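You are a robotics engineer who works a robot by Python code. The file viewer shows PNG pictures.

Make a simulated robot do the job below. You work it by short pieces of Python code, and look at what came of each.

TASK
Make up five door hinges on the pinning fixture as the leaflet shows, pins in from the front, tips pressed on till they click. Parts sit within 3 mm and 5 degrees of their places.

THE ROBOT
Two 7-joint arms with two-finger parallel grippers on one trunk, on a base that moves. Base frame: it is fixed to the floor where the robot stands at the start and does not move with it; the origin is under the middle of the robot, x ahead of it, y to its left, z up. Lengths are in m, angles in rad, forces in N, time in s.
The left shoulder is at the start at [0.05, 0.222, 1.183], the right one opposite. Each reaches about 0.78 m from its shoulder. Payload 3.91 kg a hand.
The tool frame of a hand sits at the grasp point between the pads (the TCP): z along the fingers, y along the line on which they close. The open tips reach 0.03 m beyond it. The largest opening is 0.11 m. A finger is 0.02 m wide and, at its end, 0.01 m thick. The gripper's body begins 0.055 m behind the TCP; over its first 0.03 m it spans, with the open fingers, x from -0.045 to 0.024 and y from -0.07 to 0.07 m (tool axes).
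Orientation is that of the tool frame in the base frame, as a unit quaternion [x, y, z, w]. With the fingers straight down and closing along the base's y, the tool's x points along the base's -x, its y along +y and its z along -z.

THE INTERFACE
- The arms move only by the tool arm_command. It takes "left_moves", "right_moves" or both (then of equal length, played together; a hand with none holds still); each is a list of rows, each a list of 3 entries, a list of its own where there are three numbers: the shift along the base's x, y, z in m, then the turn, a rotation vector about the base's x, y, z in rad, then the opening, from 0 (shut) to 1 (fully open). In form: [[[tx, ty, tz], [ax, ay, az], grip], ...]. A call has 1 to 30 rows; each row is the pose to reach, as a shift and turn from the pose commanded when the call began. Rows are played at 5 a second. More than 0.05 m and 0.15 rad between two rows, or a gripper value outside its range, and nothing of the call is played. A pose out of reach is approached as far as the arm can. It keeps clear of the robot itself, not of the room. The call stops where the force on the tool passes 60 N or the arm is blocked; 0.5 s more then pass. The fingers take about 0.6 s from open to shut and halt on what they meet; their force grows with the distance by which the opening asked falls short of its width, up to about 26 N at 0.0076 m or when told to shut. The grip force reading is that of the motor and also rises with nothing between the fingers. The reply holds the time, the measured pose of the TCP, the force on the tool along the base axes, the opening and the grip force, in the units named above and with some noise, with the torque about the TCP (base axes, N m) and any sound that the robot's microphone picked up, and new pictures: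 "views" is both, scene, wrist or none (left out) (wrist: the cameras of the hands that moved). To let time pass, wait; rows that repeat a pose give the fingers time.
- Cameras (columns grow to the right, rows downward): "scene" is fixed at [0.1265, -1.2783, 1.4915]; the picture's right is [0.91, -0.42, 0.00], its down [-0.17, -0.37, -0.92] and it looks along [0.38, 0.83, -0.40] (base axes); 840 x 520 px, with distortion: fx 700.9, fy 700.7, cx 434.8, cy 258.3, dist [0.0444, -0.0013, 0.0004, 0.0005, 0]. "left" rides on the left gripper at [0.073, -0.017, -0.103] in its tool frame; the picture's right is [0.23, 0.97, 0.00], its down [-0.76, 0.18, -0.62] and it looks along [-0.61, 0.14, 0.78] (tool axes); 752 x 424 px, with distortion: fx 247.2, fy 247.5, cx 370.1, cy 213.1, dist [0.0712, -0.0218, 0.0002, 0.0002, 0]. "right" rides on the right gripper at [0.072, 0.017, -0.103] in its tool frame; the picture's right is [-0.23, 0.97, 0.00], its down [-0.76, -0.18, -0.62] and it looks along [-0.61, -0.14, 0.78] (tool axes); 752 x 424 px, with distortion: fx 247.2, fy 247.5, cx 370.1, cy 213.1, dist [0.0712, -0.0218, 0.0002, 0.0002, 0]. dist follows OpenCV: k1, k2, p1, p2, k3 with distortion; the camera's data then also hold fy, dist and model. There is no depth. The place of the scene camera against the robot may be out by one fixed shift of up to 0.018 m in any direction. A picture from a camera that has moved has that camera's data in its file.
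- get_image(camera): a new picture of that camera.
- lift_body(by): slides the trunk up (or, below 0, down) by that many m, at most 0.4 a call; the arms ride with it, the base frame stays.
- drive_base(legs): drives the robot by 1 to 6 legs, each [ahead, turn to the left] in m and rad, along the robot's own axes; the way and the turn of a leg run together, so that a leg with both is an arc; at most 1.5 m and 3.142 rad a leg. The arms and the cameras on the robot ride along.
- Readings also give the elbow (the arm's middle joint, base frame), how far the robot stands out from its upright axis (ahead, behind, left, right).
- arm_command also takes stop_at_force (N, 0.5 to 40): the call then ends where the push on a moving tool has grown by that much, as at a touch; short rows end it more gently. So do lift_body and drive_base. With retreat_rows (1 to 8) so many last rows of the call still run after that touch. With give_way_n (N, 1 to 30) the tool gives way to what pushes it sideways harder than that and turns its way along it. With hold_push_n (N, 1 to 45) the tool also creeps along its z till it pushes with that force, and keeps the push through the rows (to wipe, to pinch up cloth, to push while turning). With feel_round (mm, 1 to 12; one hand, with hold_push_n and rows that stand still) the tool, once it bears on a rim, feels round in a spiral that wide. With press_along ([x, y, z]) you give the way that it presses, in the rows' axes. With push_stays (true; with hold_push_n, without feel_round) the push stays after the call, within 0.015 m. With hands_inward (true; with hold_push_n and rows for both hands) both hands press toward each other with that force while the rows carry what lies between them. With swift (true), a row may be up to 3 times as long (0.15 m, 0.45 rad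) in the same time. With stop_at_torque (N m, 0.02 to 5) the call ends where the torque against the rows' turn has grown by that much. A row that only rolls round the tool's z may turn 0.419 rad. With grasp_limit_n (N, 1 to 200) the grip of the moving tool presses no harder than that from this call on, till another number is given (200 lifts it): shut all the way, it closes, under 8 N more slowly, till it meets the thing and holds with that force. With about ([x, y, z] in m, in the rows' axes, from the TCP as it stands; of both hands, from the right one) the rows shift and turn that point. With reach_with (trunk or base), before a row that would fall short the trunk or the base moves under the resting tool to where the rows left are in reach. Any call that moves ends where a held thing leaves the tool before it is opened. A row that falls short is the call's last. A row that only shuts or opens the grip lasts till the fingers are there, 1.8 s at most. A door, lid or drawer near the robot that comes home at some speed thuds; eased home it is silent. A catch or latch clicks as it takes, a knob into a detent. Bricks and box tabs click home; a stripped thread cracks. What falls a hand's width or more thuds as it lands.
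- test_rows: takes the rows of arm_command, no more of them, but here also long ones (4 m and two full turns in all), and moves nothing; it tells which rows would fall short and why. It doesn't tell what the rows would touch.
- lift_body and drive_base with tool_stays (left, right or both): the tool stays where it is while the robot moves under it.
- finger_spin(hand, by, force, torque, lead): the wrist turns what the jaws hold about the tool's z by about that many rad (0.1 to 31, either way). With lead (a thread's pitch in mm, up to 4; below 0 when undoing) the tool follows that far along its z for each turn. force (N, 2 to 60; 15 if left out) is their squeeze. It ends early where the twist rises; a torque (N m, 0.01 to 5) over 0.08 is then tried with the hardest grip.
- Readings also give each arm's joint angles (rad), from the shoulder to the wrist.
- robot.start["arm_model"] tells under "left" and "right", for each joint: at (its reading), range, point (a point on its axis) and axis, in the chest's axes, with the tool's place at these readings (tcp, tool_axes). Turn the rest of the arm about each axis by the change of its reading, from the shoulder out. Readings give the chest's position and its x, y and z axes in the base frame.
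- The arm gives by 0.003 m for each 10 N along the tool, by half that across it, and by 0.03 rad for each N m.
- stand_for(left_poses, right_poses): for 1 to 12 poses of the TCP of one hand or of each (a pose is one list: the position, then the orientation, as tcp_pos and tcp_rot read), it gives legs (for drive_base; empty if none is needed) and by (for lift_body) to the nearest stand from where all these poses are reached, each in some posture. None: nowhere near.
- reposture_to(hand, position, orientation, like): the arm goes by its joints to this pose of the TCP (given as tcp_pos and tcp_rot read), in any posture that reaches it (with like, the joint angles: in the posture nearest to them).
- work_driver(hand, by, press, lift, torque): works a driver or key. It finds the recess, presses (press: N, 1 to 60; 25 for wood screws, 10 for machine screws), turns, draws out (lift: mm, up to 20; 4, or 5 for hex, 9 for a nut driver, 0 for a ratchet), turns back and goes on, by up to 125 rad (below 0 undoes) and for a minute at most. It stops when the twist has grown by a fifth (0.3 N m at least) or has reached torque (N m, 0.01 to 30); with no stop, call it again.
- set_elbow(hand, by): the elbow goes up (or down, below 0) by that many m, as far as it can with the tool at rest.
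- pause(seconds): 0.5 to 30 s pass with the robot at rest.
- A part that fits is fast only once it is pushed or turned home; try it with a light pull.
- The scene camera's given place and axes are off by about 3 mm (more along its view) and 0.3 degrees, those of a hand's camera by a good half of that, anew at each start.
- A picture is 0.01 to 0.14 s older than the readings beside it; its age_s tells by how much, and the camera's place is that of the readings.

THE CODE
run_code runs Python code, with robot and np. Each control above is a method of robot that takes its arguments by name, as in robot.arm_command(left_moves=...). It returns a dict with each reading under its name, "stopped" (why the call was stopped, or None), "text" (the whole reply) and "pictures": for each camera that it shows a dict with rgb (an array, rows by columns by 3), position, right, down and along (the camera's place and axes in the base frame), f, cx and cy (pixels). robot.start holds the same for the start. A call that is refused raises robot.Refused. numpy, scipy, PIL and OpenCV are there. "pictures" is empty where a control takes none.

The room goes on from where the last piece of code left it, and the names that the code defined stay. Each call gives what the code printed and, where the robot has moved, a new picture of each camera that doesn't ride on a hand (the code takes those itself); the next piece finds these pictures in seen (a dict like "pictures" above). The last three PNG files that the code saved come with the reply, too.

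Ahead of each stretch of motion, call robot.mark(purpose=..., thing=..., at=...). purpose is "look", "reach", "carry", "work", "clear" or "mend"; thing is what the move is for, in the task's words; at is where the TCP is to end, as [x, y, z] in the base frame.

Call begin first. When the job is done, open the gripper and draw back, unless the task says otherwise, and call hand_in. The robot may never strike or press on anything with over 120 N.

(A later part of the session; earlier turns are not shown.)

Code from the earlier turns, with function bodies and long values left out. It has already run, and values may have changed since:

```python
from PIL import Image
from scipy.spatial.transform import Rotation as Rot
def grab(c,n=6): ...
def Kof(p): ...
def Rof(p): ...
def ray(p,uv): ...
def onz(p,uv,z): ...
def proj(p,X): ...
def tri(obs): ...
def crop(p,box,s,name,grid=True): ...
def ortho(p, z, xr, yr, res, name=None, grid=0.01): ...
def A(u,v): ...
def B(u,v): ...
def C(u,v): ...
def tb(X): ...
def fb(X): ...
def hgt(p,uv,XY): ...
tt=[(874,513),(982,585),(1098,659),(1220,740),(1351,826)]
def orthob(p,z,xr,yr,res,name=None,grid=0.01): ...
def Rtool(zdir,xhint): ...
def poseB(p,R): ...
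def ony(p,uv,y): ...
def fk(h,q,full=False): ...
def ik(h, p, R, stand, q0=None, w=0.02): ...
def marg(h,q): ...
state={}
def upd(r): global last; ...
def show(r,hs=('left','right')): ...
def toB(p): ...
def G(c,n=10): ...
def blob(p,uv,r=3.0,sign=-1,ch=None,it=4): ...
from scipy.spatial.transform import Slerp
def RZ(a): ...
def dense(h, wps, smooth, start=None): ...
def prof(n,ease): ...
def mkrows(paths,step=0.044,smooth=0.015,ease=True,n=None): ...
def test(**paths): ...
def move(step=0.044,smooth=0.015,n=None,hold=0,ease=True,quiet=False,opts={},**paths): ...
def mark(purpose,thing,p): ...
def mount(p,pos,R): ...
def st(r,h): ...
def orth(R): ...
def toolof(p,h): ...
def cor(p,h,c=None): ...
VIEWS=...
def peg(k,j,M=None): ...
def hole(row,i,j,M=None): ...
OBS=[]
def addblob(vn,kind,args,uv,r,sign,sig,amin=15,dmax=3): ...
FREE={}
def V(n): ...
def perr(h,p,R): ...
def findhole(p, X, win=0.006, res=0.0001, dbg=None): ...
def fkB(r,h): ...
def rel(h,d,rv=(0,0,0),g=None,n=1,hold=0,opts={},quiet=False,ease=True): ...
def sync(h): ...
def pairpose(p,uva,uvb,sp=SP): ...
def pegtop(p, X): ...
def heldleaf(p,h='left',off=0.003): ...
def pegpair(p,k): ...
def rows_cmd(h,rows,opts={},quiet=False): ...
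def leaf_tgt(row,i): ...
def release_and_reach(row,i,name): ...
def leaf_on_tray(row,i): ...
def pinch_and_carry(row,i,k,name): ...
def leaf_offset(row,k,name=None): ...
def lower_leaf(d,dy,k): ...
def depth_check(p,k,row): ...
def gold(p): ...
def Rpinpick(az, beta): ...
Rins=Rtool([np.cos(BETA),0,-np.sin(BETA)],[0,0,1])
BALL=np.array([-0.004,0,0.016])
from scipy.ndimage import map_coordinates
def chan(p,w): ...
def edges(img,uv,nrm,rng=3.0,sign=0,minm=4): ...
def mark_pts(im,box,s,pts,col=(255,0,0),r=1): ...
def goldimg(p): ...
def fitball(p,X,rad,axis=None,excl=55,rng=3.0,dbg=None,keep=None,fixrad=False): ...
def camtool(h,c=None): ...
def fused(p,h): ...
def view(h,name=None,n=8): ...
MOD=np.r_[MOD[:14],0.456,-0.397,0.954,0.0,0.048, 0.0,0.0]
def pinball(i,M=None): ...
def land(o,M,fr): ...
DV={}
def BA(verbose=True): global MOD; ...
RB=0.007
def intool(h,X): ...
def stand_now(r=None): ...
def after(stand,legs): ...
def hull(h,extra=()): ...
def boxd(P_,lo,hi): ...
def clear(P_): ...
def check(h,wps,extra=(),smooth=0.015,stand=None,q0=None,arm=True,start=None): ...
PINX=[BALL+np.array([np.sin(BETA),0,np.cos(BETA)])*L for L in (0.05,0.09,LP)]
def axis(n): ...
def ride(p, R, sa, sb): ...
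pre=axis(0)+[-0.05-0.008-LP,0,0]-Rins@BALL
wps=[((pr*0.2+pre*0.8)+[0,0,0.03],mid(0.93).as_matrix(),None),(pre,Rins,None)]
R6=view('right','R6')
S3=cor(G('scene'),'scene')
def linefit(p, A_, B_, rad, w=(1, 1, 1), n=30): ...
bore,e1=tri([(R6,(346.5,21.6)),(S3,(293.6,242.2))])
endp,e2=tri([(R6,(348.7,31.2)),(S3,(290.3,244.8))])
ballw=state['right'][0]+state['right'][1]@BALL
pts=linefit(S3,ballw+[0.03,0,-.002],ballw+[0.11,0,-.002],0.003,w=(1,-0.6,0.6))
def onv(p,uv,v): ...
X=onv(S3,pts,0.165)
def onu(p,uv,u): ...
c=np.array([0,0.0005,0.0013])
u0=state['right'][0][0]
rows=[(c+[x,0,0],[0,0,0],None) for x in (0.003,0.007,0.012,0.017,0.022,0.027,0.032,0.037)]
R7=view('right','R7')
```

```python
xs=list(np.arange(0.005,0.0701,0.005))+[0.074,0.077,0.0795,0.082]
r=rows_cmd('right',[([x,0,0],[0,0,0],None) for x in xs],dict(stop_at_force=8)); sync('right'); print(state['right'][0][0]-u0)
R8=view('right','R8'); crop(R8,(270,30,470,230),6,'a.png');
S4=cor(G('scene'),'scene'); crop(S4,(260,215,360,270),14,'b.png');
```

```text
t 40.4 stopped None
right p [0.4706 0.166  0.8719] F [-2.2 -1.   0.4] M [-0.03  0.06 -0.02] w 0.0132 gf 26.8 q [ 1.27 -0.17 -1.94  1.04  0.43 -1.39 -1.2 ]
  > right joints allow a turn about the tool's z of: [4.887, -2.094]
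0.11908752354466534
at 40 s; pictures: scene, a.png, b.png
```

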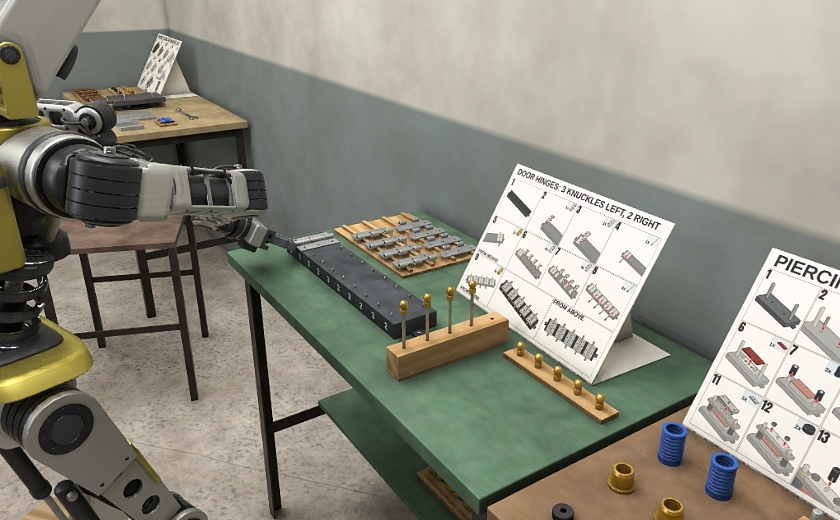

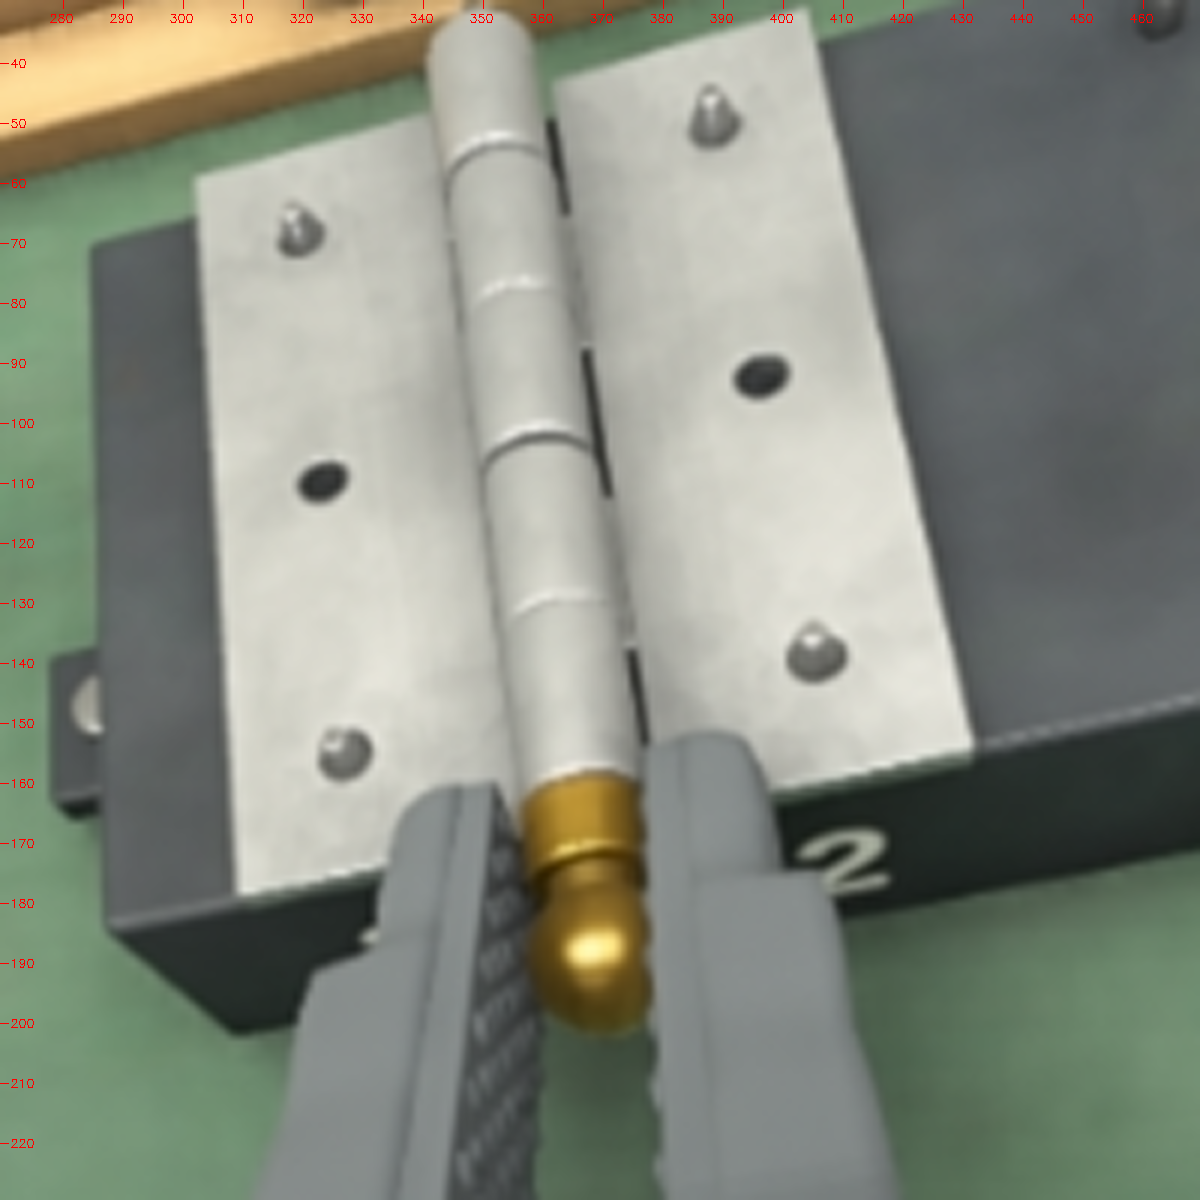

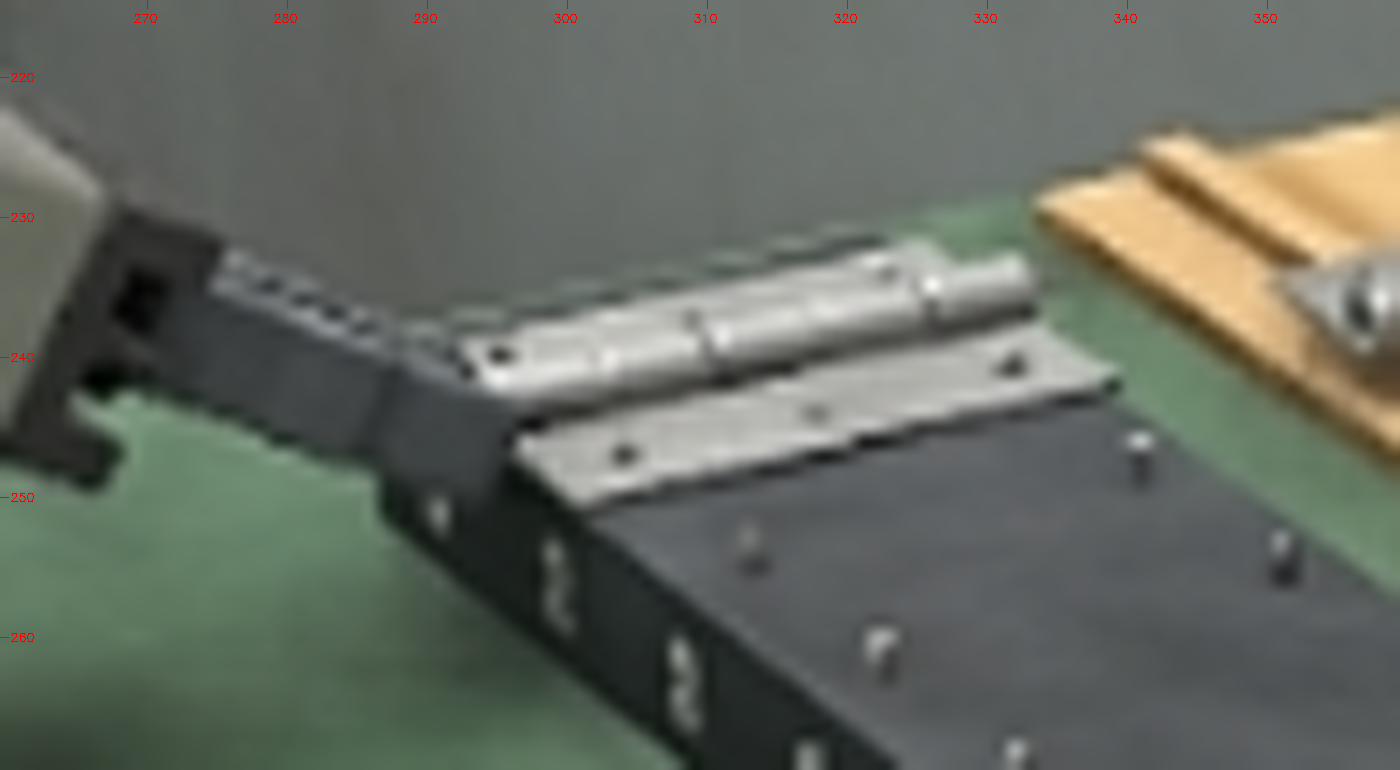

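```python
def track(h,wps,stand,q0,start,extra=(),smooth=0.015,n=30,label=''):
    s,P_,Rr,Gg=dense(h,wps,smooth,start); H=hull(h,extra); best={}; q=np.array(q0); worst=0; qs=[]; ez=9
    for i in np.linspace(0,len(s)-1,n).astype(int):
        R=Rr[i].as_matrix()
        for k,v in clear(P_[i]+H@R.T).items(): best[k]=min(best.get(k,9),v)
        q,e,er,pts=ik(h,P_[i],R,stand,q0=q); worst=max(worst,e+er*.1); qs.append(q)
        for k,v in clear(pts[3]+np.linspace(0,1,12)[:,None]*(pts[5]-pts[3])).items(): best['arm-'+k]=min(best.get('arm-'+k,9),v-0.06)
    print(label,'len',round(s[-1],2),{k:round(float(v),3) for k,v in best.items() if v<0.06},'ik err',round(worst,4),'max jump',np.abs(np.diff(qs,axis=0)).max().round(2))
    print('   min',np.min(qs,0).round(2),'max',np.max(qs,0).round(2),'end',q.round(2),'elbow',pts[3].round(2))
    return q,(P_[-1],Rr[-1].as_matrix())
EL=np.radians(22)
def Rtippick(az,e=None):
    e=EL if e is None else e
    return Rtool([np.cos(az)*np.cos(e),np.sin(az)*np.cos(e),-np.sin(e)],[0,0,1])
Rpress=Rtool([-np.sin(EL),0,-np.cos(EL)],[1,0,0])
TIPS=[np.array([0.650+0.0004*i,-0.475-0.048*i,0.849]) for i in range(5)]
TB=np.array([0.003,0,0.019])
def mixR(a,b,f): return Slerp([0,1],Rot.from_matrix([a,b]))(f).as_matrix()
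s1=stand_now(); q0=last['right_joint angles']; st0=state['right']
sF=after(s1,[[0.27,-0.5]]); print(np.round(sF,3))
for az in (-30,0,30):
    Rk=Rtippick(np.radians(az)); g=TIPS[4]-Rk@TB; hov=g-Rk[:,2]*0.035+[0,0,0.02]
    pc,Rc=ride(hov+[0,0,0.14],Rk,s1,sF)
    q,se=track('right',[(st0[0]+[-0.035,0,0.03],None,None),(st0[0]+[-0.05,-0.1,0.13],mixR(st0[1],Rc,0.2),None),(pc,Rc,None)],s1,q0,st0,label='az %d out'%az)
    q,se=track('right',[(hov,Rk,None),(g,Rk,None)],sF,q,(hov+[0,0,0.14],Rk),label='  down')
    for hd in (0.6,):
        sT=after(sF,[[0,hd]]); pp=axis(0)+[0.085,0,0]-Rpress@TB
        pc,Rc=ride(pp+[0,0,0.14],Rpress,sF,sT); print('  ',pc)
        q2,se2=track('right',[(g+[-0.02,0,0.06],None,None),(np.array([0.62,-0.5,1.03]),mixR(Rk,Rc,0.45),None),(pc,Rc,None)],sF,q,se,label='  up')
        q2,se2=track('right',[(pp,None,None)],sT,q2,(pp+[0,0,0.14],Rpress),label='  press')
```

```text
[ 0.21  -0.036 -0.174  1.183]
az -30 out len 0.67 {'fixture': 0.0, 'table': 0.025, 'pins': 0.043} ik err 0.0 max jump 0.12
   min [ 1.27 -0.17 -2.08  1.04  0.16 -1.79 -1.66] max [ 1.77  1.61 -1.84  2.22  0.52 -0.59 -1.13] end [ 1.77  1.61 -2.06  1.86  0.2  -0.59 -1.66] elbow [ 0.16 -0.53  1.18]
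  down len 0.18 {'leaflet': 0.047, 'table': 0.011, 'arm-table': 0.043} ik err 0.0 max jump 0.05
   min [ 1.32  1.19 -2.21  1.37 -0.57 -0.65 -1.66] max [ 1.77  1.61 -2.06  1.86  0.2  -0.57 -0.6 ] end [ 1.32  1.19 -2.19  1.37 -0.57 -0.63 -0.6 ] elbow [ 0.29 -0.55  1.14]
   [ 0.6756 -0.111   1.0184]
  up len 0.68 {'leaflet': 0.047, 'table': 0.011, 'pins': 0.036, 'arm-table': 0.042} ik err 0.0001 max jump 0.25
   min [ 1.32  0.12 -2.24  1.06 -0.57 -1.55 -2.05] max [ 2.06  1.45 -1.8   1.91  2.18 -0.57 -0.6 ] end [ 1.72  0.12 -1.8   1.06  2.18 -1.55 -1.83] elbow [ 0.51 -0.33  1.22]
  press len 0.14 {'fixture': 0.019, 'table': 0.025} ik err 0.0 max jump 0.01
   min [ 1.47  0.06 -1.9   0.93  2.07 -1.55 -1.94] max [ 1.72  0.12 -1.8   1.06  2.18 -1.36 -1.83] end [ 1.47  0.06 -1.9   0.93  2.07 -1.36 -1.94] elbow [ 0.62 -0.09  1.15]
az 0 out len 0.7 {'fixture': 0.0, 'table': 0.025, 'pins': 0.042} ik err 0.0067 max jump 0.96
   min [-0.33 -0.17 -2.11  1.04  0.15 -1.7  -2.98] max [ 1.8   1.9  -0.38  2.26  1.41  0.46 -1.15] end [-0.33  1.9  -0.38  1.48  0.95  0.46 -2.27] elbow [ 0.2  -0.5   1.26]
  down len 0.18 {'leaflet': 0.05, 'table': 0.011} ik err 0.0656 max jump 0.2
   min [-1.13  1.76 -0.38  1.29  0.91  0.43 -2.81] max [-0.33  2.12  0.23  1.48  1.74  0.72 -2.27] end [-1.13  2.12 -0.    1.37  1.74  0.43 -2.81] elbow [ 0.32 -0.54  1.23]
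   [ 0.6756 -0.111   1.0184]
  up len 0.69 {'leaflet': 0.05, 'table': 0.011, 'pins': 0.037} ik err 0.1122 max jump 0.88
   min [-1.13  2.04 -0.35  1.3  -1.12  0.16 -2.81] max [-0.49  2.55  1.05  1.85  1.74  1.19  1.4 ] end [-1.13  2.55  1.03  1.83 -0.93  0.65  1.4 ] elbow [ 0.43 -0.45  1.28]
  press len 0.14 {'fixture': 0.019, 'table': 0.025} ik err 0.1802 max jump 0.02
   min [-1.13  2.55  0.71  1.83 -1.08  0.28  1.39] max [-1.13  2.55  1.03  1.96 -0.93  0.65  1.41] end [-1.13  2.55  0.71  1.96 -1.08  0.28  1.41] elbow [ 0.63 -0.26  1.28]
az 30 out len 0.72 {'fixture': 0.0, 'table': 0.025, 'pins': 0.043} ik err 0.0158 max jump 2.42
   min [-1.13 -0.17 -2.55  0.76  0.17 -1.62 -2.98] max [ 2.24  2.09 -0.    2.24  1.33  1.27 -1.16] end [-1.13  2.07 -0.    0.76  0.82  1.27 -2.02] elbow [ 0.28 -0.45  1.23]
  down len 0.18 {'leaflet': 0.059, 'table': 0.011} ik err 0.0997 max jump 0.03
   min [-1.13  2.03 -0.    0.76  0.82  0.52 -2.46] max [-1.13  2.1  -0.    1.24  1.07  1.27 -2.02] end [-1.13  2.1  -0.    1.24  1.07  0.52 -2.46] elbow [ 0.32 -0.54  1.23]
   [ 0.6756 -0.111   1.0184]
  up len 0.72 {'leaflet': 0.059, 'table': 0.011, 'pins': 0.037} ik err 0.1122 max jump 0.3
   min [-1.13  2.06 -0.39  1.08 -1.06  0.51 -2.46] max [-0.54  2.55  1.04  1.83  1.07  1.19  1.4 ] end [-1.13  2.55  1.03  1.83 -0.93  0.65  1.4 ] elbow [ 0.43 -0.45  1.28]
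  press len 0.14 {'fixture': 0.019, 'table': 0.025} ik err 0.1802 max jump 0.02
   min [-1.13  2.55  0.71  1.83 -1.08  0.28  1.39] max [-1.13  2.55  1.03  1.96 -0.93  0.65  1.41] end [-1.13  2.55  0.71  1.96 -1.08  0.28  1.41] elbow [ 0.63 -0.26  1.28]
at 40 s; pictures: none, as the robot has not moved
```

```python
TB=np.array([0.002,0,0.020])
Rk=Rtippick(np.radians(-31)); g=TIPS[4]-Rk@TB; hov=g-Rk[:,2]*0.035+[0,0,0.012]
legs=[[0.27,-0.495]]; sF=after(s1,legs)
pc,Rc=ride(hov+[0,0,0.15],Rk,s1,sF); print(pc)
mark('clear','first pin',state['right'][0]+[-0.03,0,0.03])
rel('right',[0,0,0],g=0.22,quiet=True); sync('right'); p0,R0_=state['right']
wps=[(p0+[-0.025,0,0.03],None,None),(p0+[-0.02,-0.1,0.14],mixR(R0_,Rc,0.2),None),(pc,Rc,None)]
check('right',wps,smooth=0.012); test(right=wps)
mark('reach','first tip',hov)
r=move(right=wps,smooth=0.012); sync('right')
S5=cor(G('scene'),'scene'); crop(S5,(260,215,360,270),14,'b.png');
```

```text
[ 0.5806 -0.4     1.0297]
{'leaflet': 0.177, 'block': 0.136, 'fixture': 0.0, 'table': 0.026, 'pins': 0.046, 'arm-leaflet': 0.336, 'arm-block': 0.171, 'arm-fixture': 0.154, 'arm-table': 0.105, 'arm-pins': 0.086} ik err 0.0
q min [ 1.27 -0.17 -2.04  1.03  0.18 -1.72 -1.67] max [ 1.75  1.62 -1.83  2.18  0.53 -0.62 -1.18] end elbow [ 0.16 -0.53  1.18]
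17 rows: every row is in reach
t 44.9 stopped None
right p [ 0.5811 -0.4012  1.0284] F [ 0.4 -0.7 -0.8] M [ 0.   -0.05 -0.03] w 0.0239 gf 0.1 q [ 1.68  1.62 -1.95  1.87  0.22 -0.61 -1.66]
  > right joints allow a turn about the tool's z of: [4.712, -1.222]
at 45 s; pictures: scene, b.png
```

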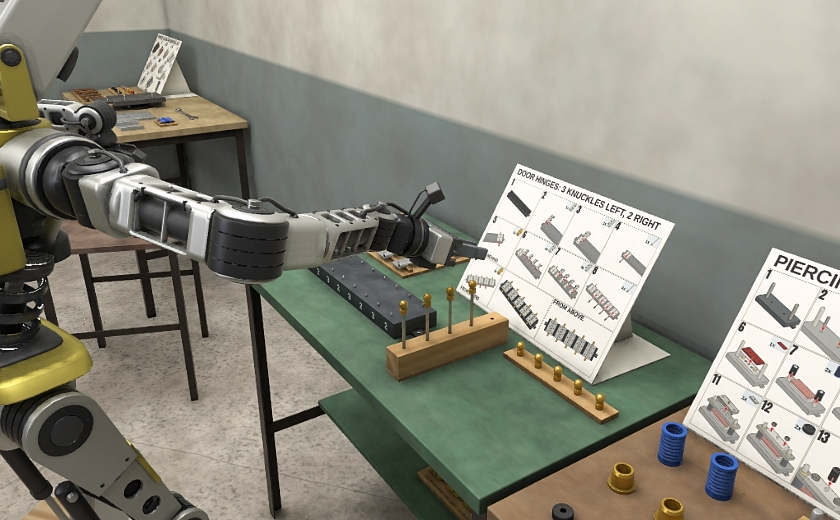

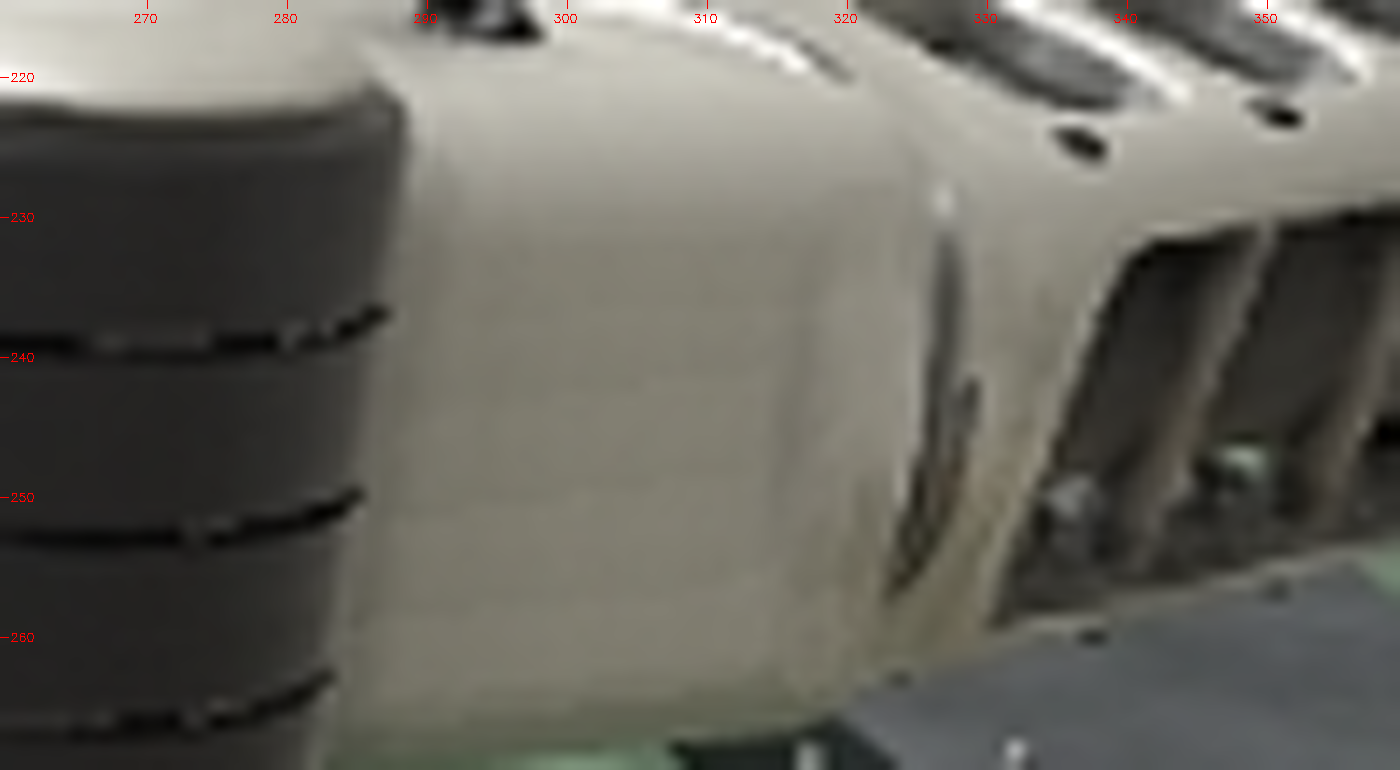

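```python
r=upd(robot.drive_base(legs=legs)); show(r); sync('left'); sync('right'); sF=stand_now(); print(np.round(sF,3))
L10=view('left','L10'); crop(L10,(280,20,520,180),6,'a.png')
R9=view('right','R9'); crop(R9,(0,0,752,300),2,'b.png')
wps=[(hov,Rk,None)]; check('right',wps); test(right=wps)
```

```text
t 47.0 stopped None
left p [0.5612 0.1836 0.9809] F [ 0.8 -1.2 -0.4] M [0.01 0.03 0.  ] w 0.1101 gf 0.0 q [ 1.58  1.34 -1.62  2.34 -1.6   1.54 -0.39]
right p [ 0.6076 -0.641   1.0279] F [ 0.3 -0.6 -0.3] M [0.   0.   0.03] w 0.0239 gf 0.0 q [ 1.68  1.62 -1.95  1.87  0.22 -0.62 -1.66]
[ 0.211 -0.034 -0.169  1.181]
{'leaflet': 0.067, 'block': 0.094, 'fixture': 0.221, 'table': 0.037, 'pins': 0.084, 'arm-leaflet': 0.211, 'arm-block': 0.094, 'arm-fixture': 0.216, 'arm-table': 0.069, 'arm-pins': 0.086} ik err 0.0
q min [ 1.35  1.35 -2.13  1.6  -0.48 -0.67 -1.66] max [ 1.68  1.62 -1.95  1.87  0.22 -0.6  -0.8 ] end elbow [ 0.25 -0.56  1.15]
5 rows: every row is in reach
at 47 s; pictures: scene, a.png, b.png
```

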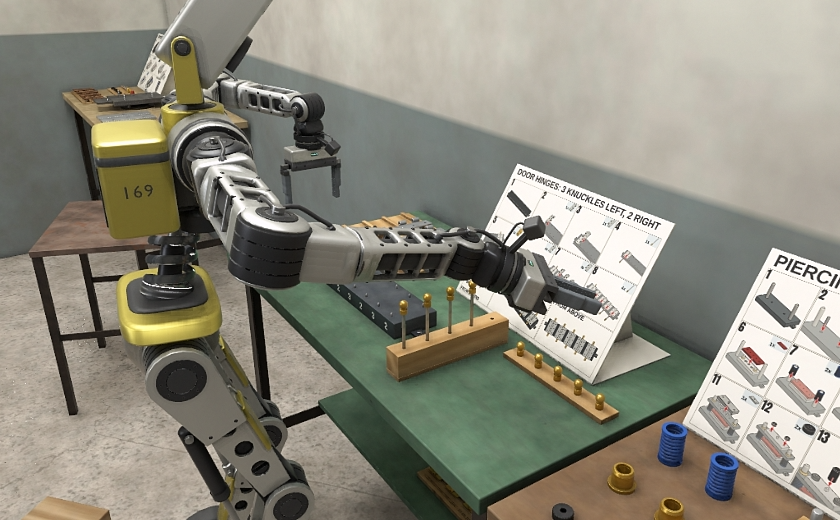

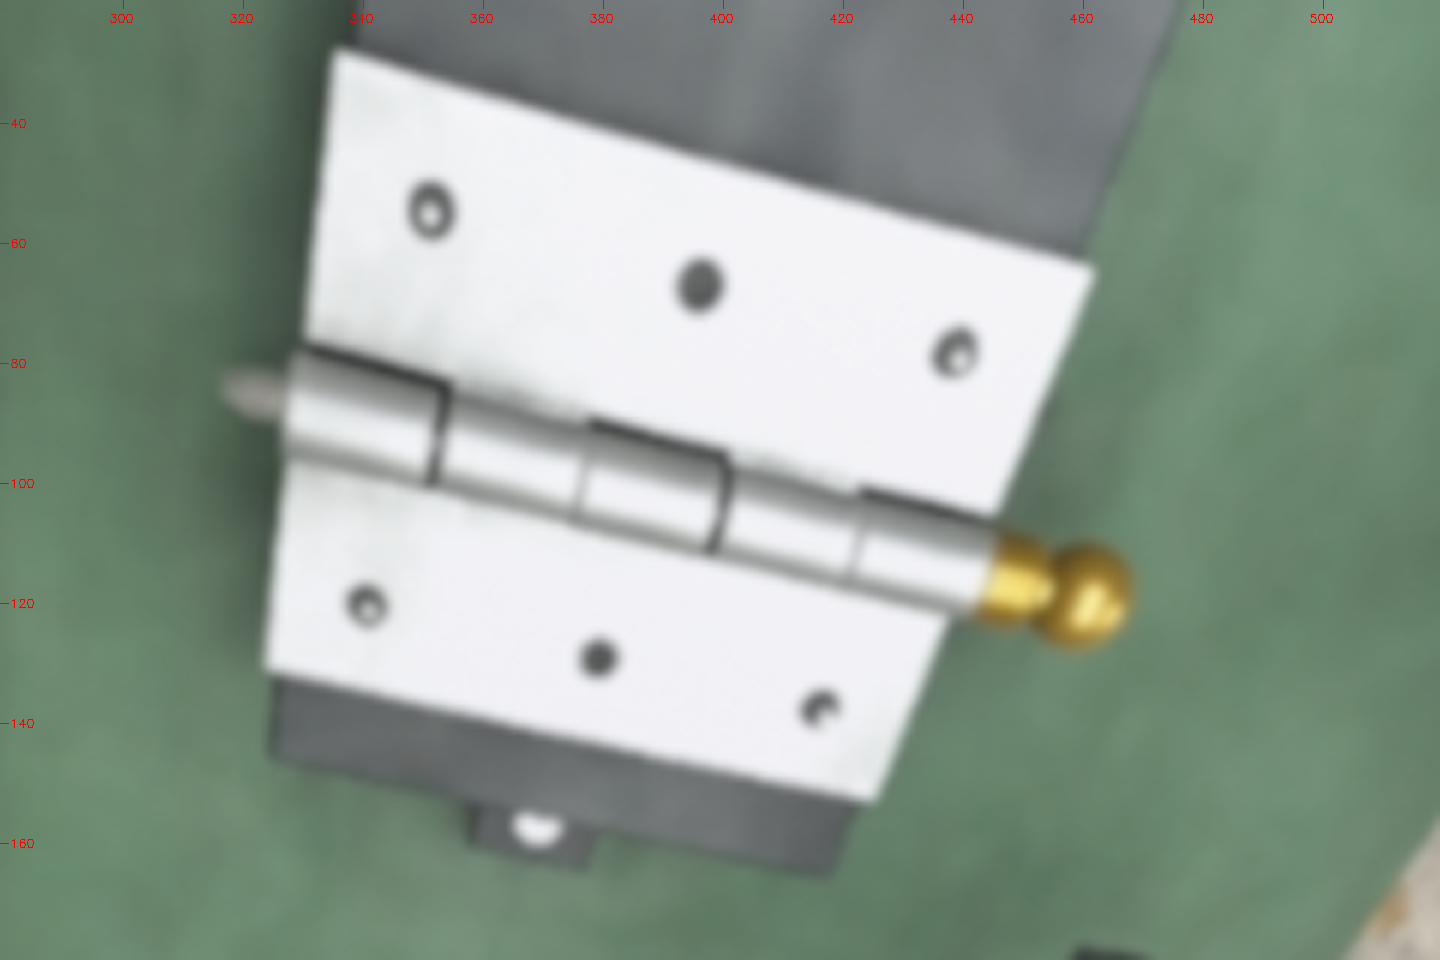

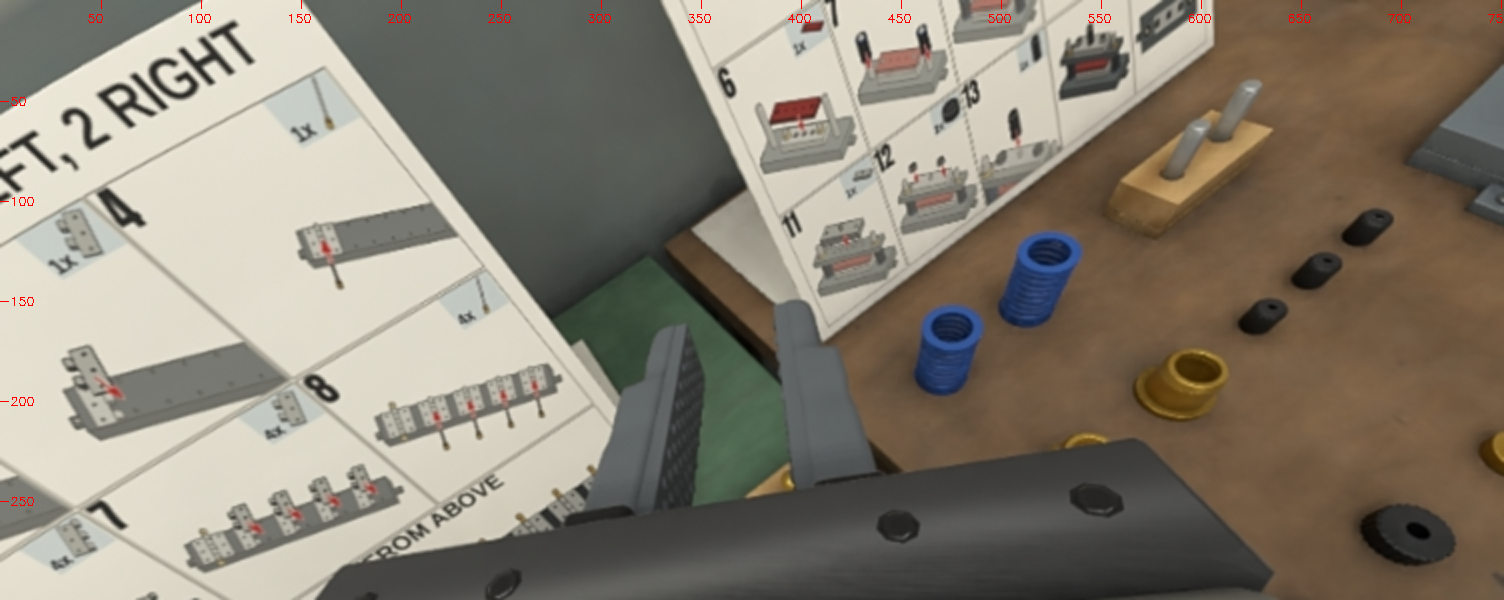

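```python
r=move(right=wps,hold=1,step=0.04); sync('right'); print(perr('right',hov,Rk))
R10=view('right','R10'); dbg=[]; ft={}
box=(220,60,460,250); crop(R10,box,6,'a.png')
for i in range(5): print(i,proj(R10,TIPS[i]))
```

```text
t 48.4 stopped None
right p [ 0.6072 -0.6415  0.8804] F [-1.5 -0.9  0.6] M [ 0.02 -0.    0.  ] w 0.0239 gf 0.0 q [ 1.31  1.35 -2.08  1.6  -0.48 -0.67 -0.8 ]
  > right joints allow a turn about the tool's z of: [4.014, -2.269]
(array([ 0.91, -0.42,  0.8 ]), array([ 0.16, -0.26, -0.19]))
0 [[115.958  351.4425]]
1 [[191.3523 296.4242]]
2 [[258.5498 247.5178]]
3 [[317.9745 203.9646]]
4 [[371.8882 163.9998]]
at 48 s; pictures: scene, a.png
```

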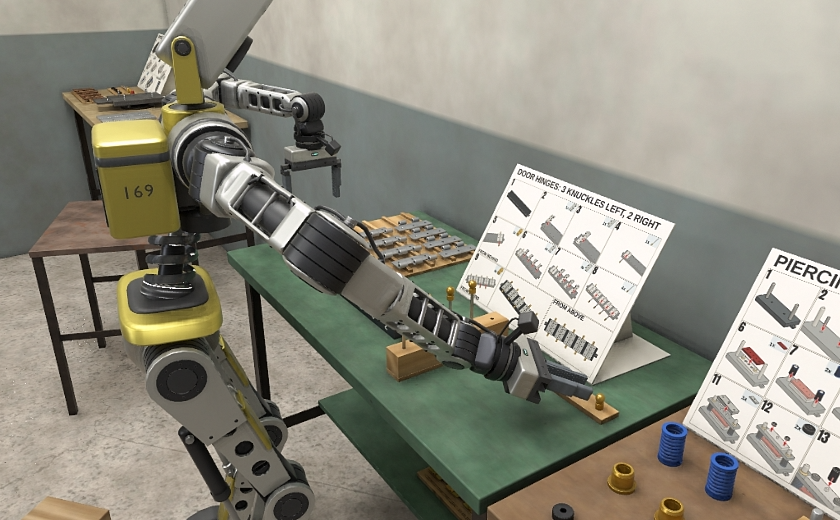

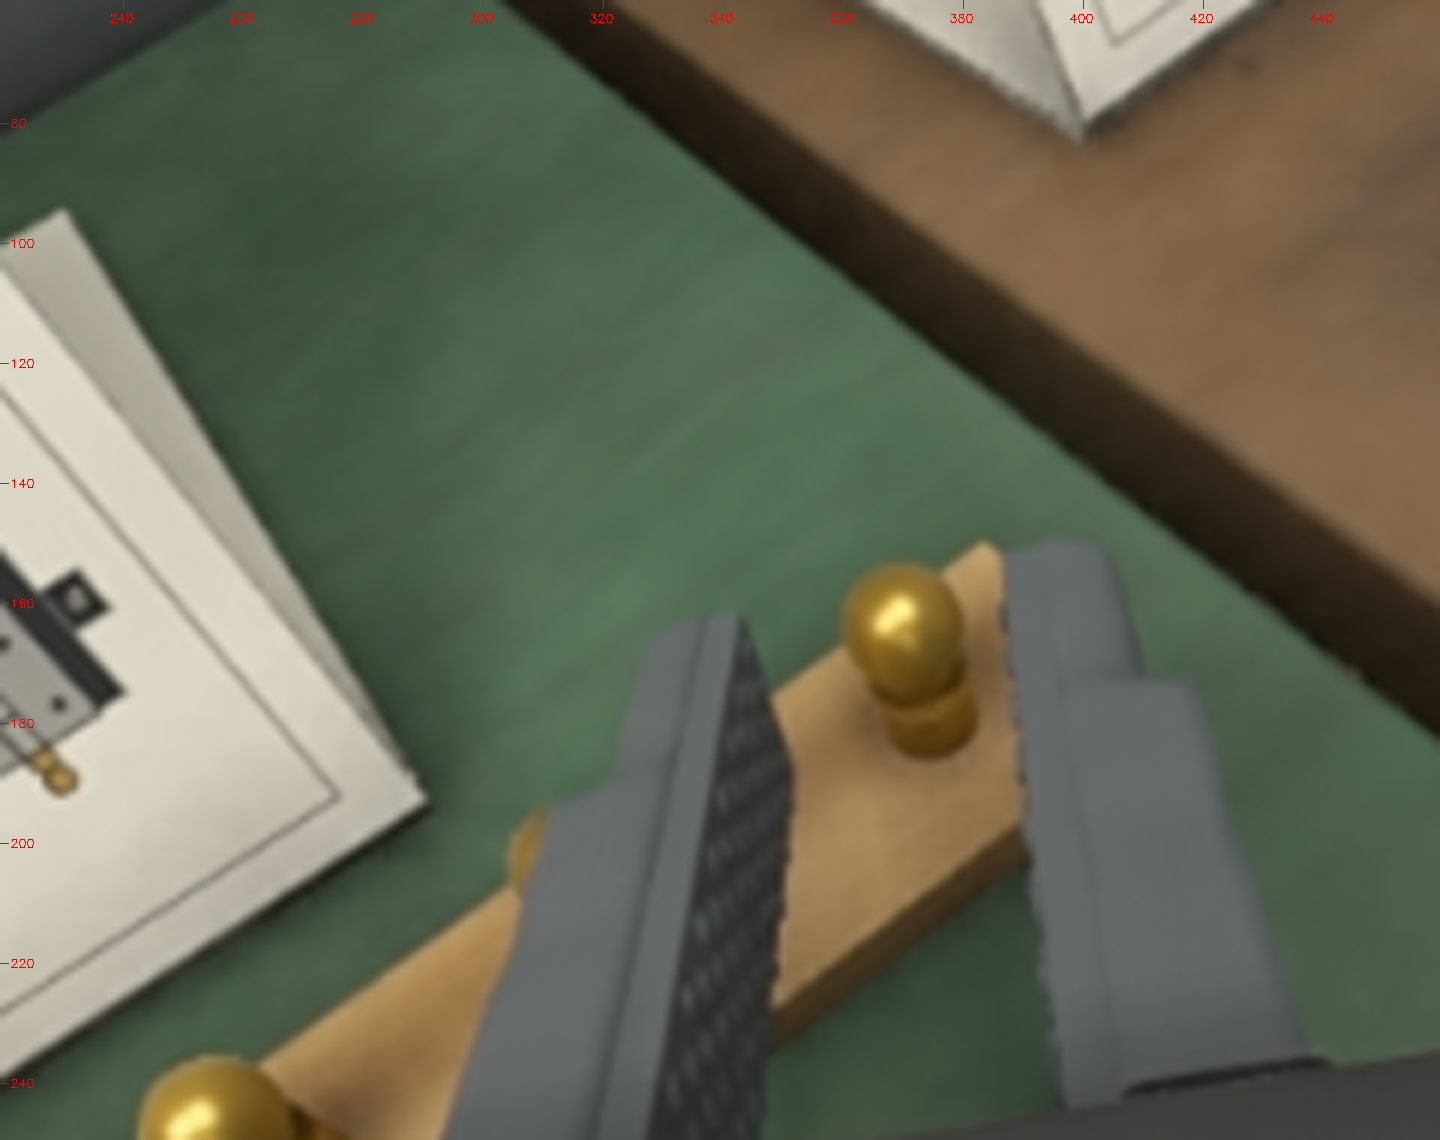

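```python
def along(p,uv,X): return p['position']+ray(p,uv)[0]*np.linalg.norm(X-p['position'])
dbg=[]
for i in range(5):
    FREE['tip%d'%i]=TIPS[i].copy()
    p=V('S0'); uv,al,res,d=fitball(p,along(p,B(*tt[i]),TIPS[i]),RB,excl=60,rng=1.5,fixrad=True); print(i,uv,np.round(B(*tt[i]),1),round(res,2))
    OBS.append(('S0','free','tip%d'%i,np.array(B(*tt[i])),0.35))
for i,uv in enumerate([(1320,285),(1024,378),(745,462),(478,540),(230,616)]): OBS.append(('R1','free','tip%d'%i,np.array([325+uv[0]/10-.5,185+uv[1]/10-.5]),0.4))
uv,al,res,d=fitball(R10,along(R10,(369.8,163.5),TIPS[4]),RB,excl=70,dbg=dbg,keep=lambda t:(t>70)&(t<290)); print(uv,RB/np.sin(al),np.linalg.norm(TIPS[4]-R10['position']),res)
OBS.append(('R10','free','tip4',uv,0.3))
# peg tops seen by the right camera at the hinge and from the pins
for vn,lst in {'R5':{(9,-1):(1227,545),(8,-1):(1173,714),(7,-1):(1133,840),(9,1):(863,637),(8,1):(859,787),(7,1):(856,901)}}.items():
    for a,q in lst.items(): addblob(vn,'peg',a,np.array([280+q[0]/6-.5,q[1]/6-.5]),2,1,0.3)
for a,q in {(0,1):(294,212),(1,1):(709,95),(0,-1):(337,738),(1,-1):(812,634)}.items(): OBS.append(('R8','peg',a,np.array([270+q[0]/6-.5,30+q[1]/6-.5]),0.5))
for i,q in ((3,(894,444)),(2,(1386,305))):
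    p=V('R5'); uvb=fitball(p,along(p,(280+q[0]/6,q[1]/6),pinball(i)),RB,excl=80)[0]; OBS.append(('R5','pin',(i,),uvb,0.3))
p=V('R8'); uvh=fitball(p,along(p,(369,190),toolof(*VIEWS['R8'])[0]+Rins@BALL),RB,excl=110,axis=[1,0,0],fixrad=True,keep=lambda t:(t>0))[0]; print('held ball',uvh)
e=BA(); print({k:v.round(4) for k,v in FREE.items()}); print(e['R10'],e['R8'],DV['R10']*1000)
R10=V('R10'); X=onz(R10,uv,FREE['tip4'][2])[0]; print(X)
print('base of tip',hgt(R10,(374.3,178.5),X))
Image.fromarray(mark_pts(crop(R10,(340,135,410,205),14,None),(340,135,410,205),14,dbg,r=2)).save('a.png')
```

```text
0 [519.9122 344.3614] [520.2 345. ] 0.1
1 [537.9115 356.0594] [538.2 357. ] 0.12
2 [557.4872 368.4815] [557.5 369.3] 0.14
3 [577.8277 382.2222] [577.8 382.8] 0.16
4 [599.6062 397.1395] [599.7 397.2] 0.1
[369.9525 164.0909] 0.1772740798519243 0.18274296883936728 0.06287713650385272
held ball [369.7997 189.1026]
left [ 1.02  0.54 -1.79 -1.63  1.21  0.15] +- [0.25 0.42 0.59 1.66 1.32 1.09]
right [-0.46 -0.69  0.62 -1.89  0.46  0.19] +- [0.25 0.38 0.57 1.35 1.25 1.18]
scene [ 7.64  5.3  -6.56  5.13 -1.   -5.48] +- [2.42 2.75 3.79 2.04 1.79 2.07]
MOD [ 547.48  190.15  861.07   -0.07   49.97   99.99   72.02  711.22  252.1   838.77   -7.53   68.1   119.93  -18.05  455.18 -396.62  954.44   -3.79   47.98
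    1.2     0.18]
sd  [0.33 0.36 0.61 1.03 0.08 0.08 0.08 0.41 0.44 0.7  1.43 0.1  0.21 0.14 0.47 0.43 0.61 2.91 0.11 0.2  0.51]
{'L0': 0.12, 'L1': 0.08, 'L2': 0.07, 'R0': 0.16, 'R1': 0.11, 'S0': 0.12, 'L3': 0.06, 'L5': 0.04, 'L6': 0.02, 'L7': 0.06, 'L8': 0.06, 'R2': 0.19, 'R5': 0.21, 'R8': 0.24, 'R10': 0.03, 'tool': 0.54, 'held': 0.0}
{'tip0': array([ 0.6518, -0.4748,  0.8492]), 'tip1': array([ 0.6525, -0.5224,  0.8488]), 'tip2': array([ 0.6527, -0.5704,  0.849 ]), 'tip3': array([ 0.6519, -0.6188,  0.8493]), 'tip4': array([ 0.6523, -0.6664,  0.849 ])}
[[ 0.0424 -0.0149]] [[-0.1699 -0.0387]
 [ 0.2606 -0.0133]
 [-0.3627  0.3503]
 [ 0.312  -0.1287]] [ 0.4292 -0.1478 -0.0289  0.0967  0.263   0.0515]
[ 0.6525 -0.6659  0.849 ]
base of tip [ 0.6526 -0.6656  0.8315]
at 48 s; pictures: a.png
```

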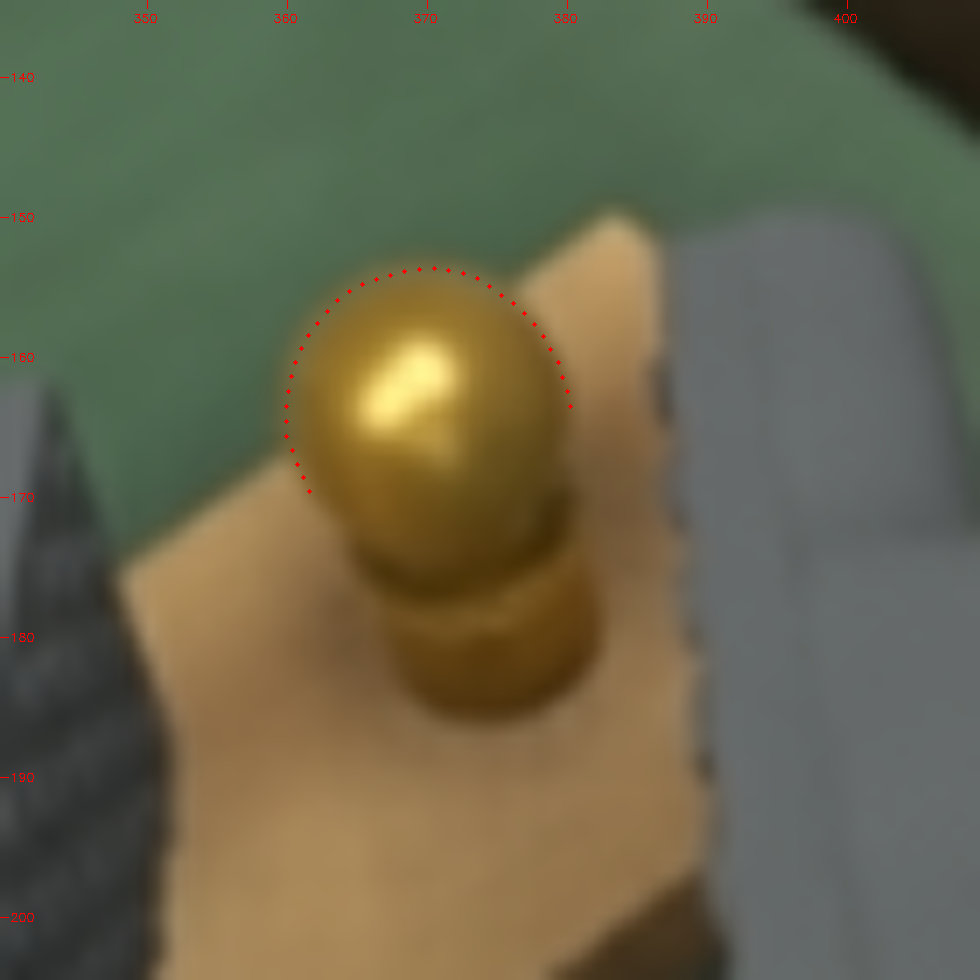

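```python
g=X-Rk@TB; p0=state['right'][0]
mark('reach','first tip',g)
r=move(right=[(g-Rk[:,2]*0.012+[0,0,0.002],Rk,None),(g,Rk,None)],step=0.016,smooth=0.004,hold=1); sync('right'); print(perr('right',g,Rk))
R11=view('right','R11'); dbg=[]
uv,al,res,d=fitball(R11,state['right'][0]+Rk@TB,RB,excl=75,dbg=dbg,rng=4); Xb=onz(R11,uv,0.849)[0]
print(uv,res,'in tool',intool('right',Xb)*1000,'by size',intool('right',R11['position']+d*RB/np.sin(al))*1000)
box=(290,130,450,250); Image.fromarray(mark_pts(crop(R11,box,9,None),box,9,dbg,r=2)).save('a.png')
S6=cor(G('scene'),'scene'); crop(S6,(520,350,640,430),11,'b.png');
```

```text
t 49.5 stopped None
right p [ 0.6353 -0.6556  0.854 ] F [0.1 0.3 0.1] M [ 0.02 -0.01 -0.04] w 0.0239 gf 0.1 q [ 1.29  1.21 -2.14  1.39 -0.53 -0.64 -0.66]
  > right joints allow a turn about the tool's z of: [6.283, -2.443]
(array([0.21, 0.17, 0.  ]), array([-0.22, -0.05, -0.14]))
[367.5588 176.027 ] 0.0733572867573481 in tool [ 2.2104  0.1722 20.5568] by size [ 5.8461  1.0864 14.1236]
at 49 s; pictures: scene, a.png, b.png
```

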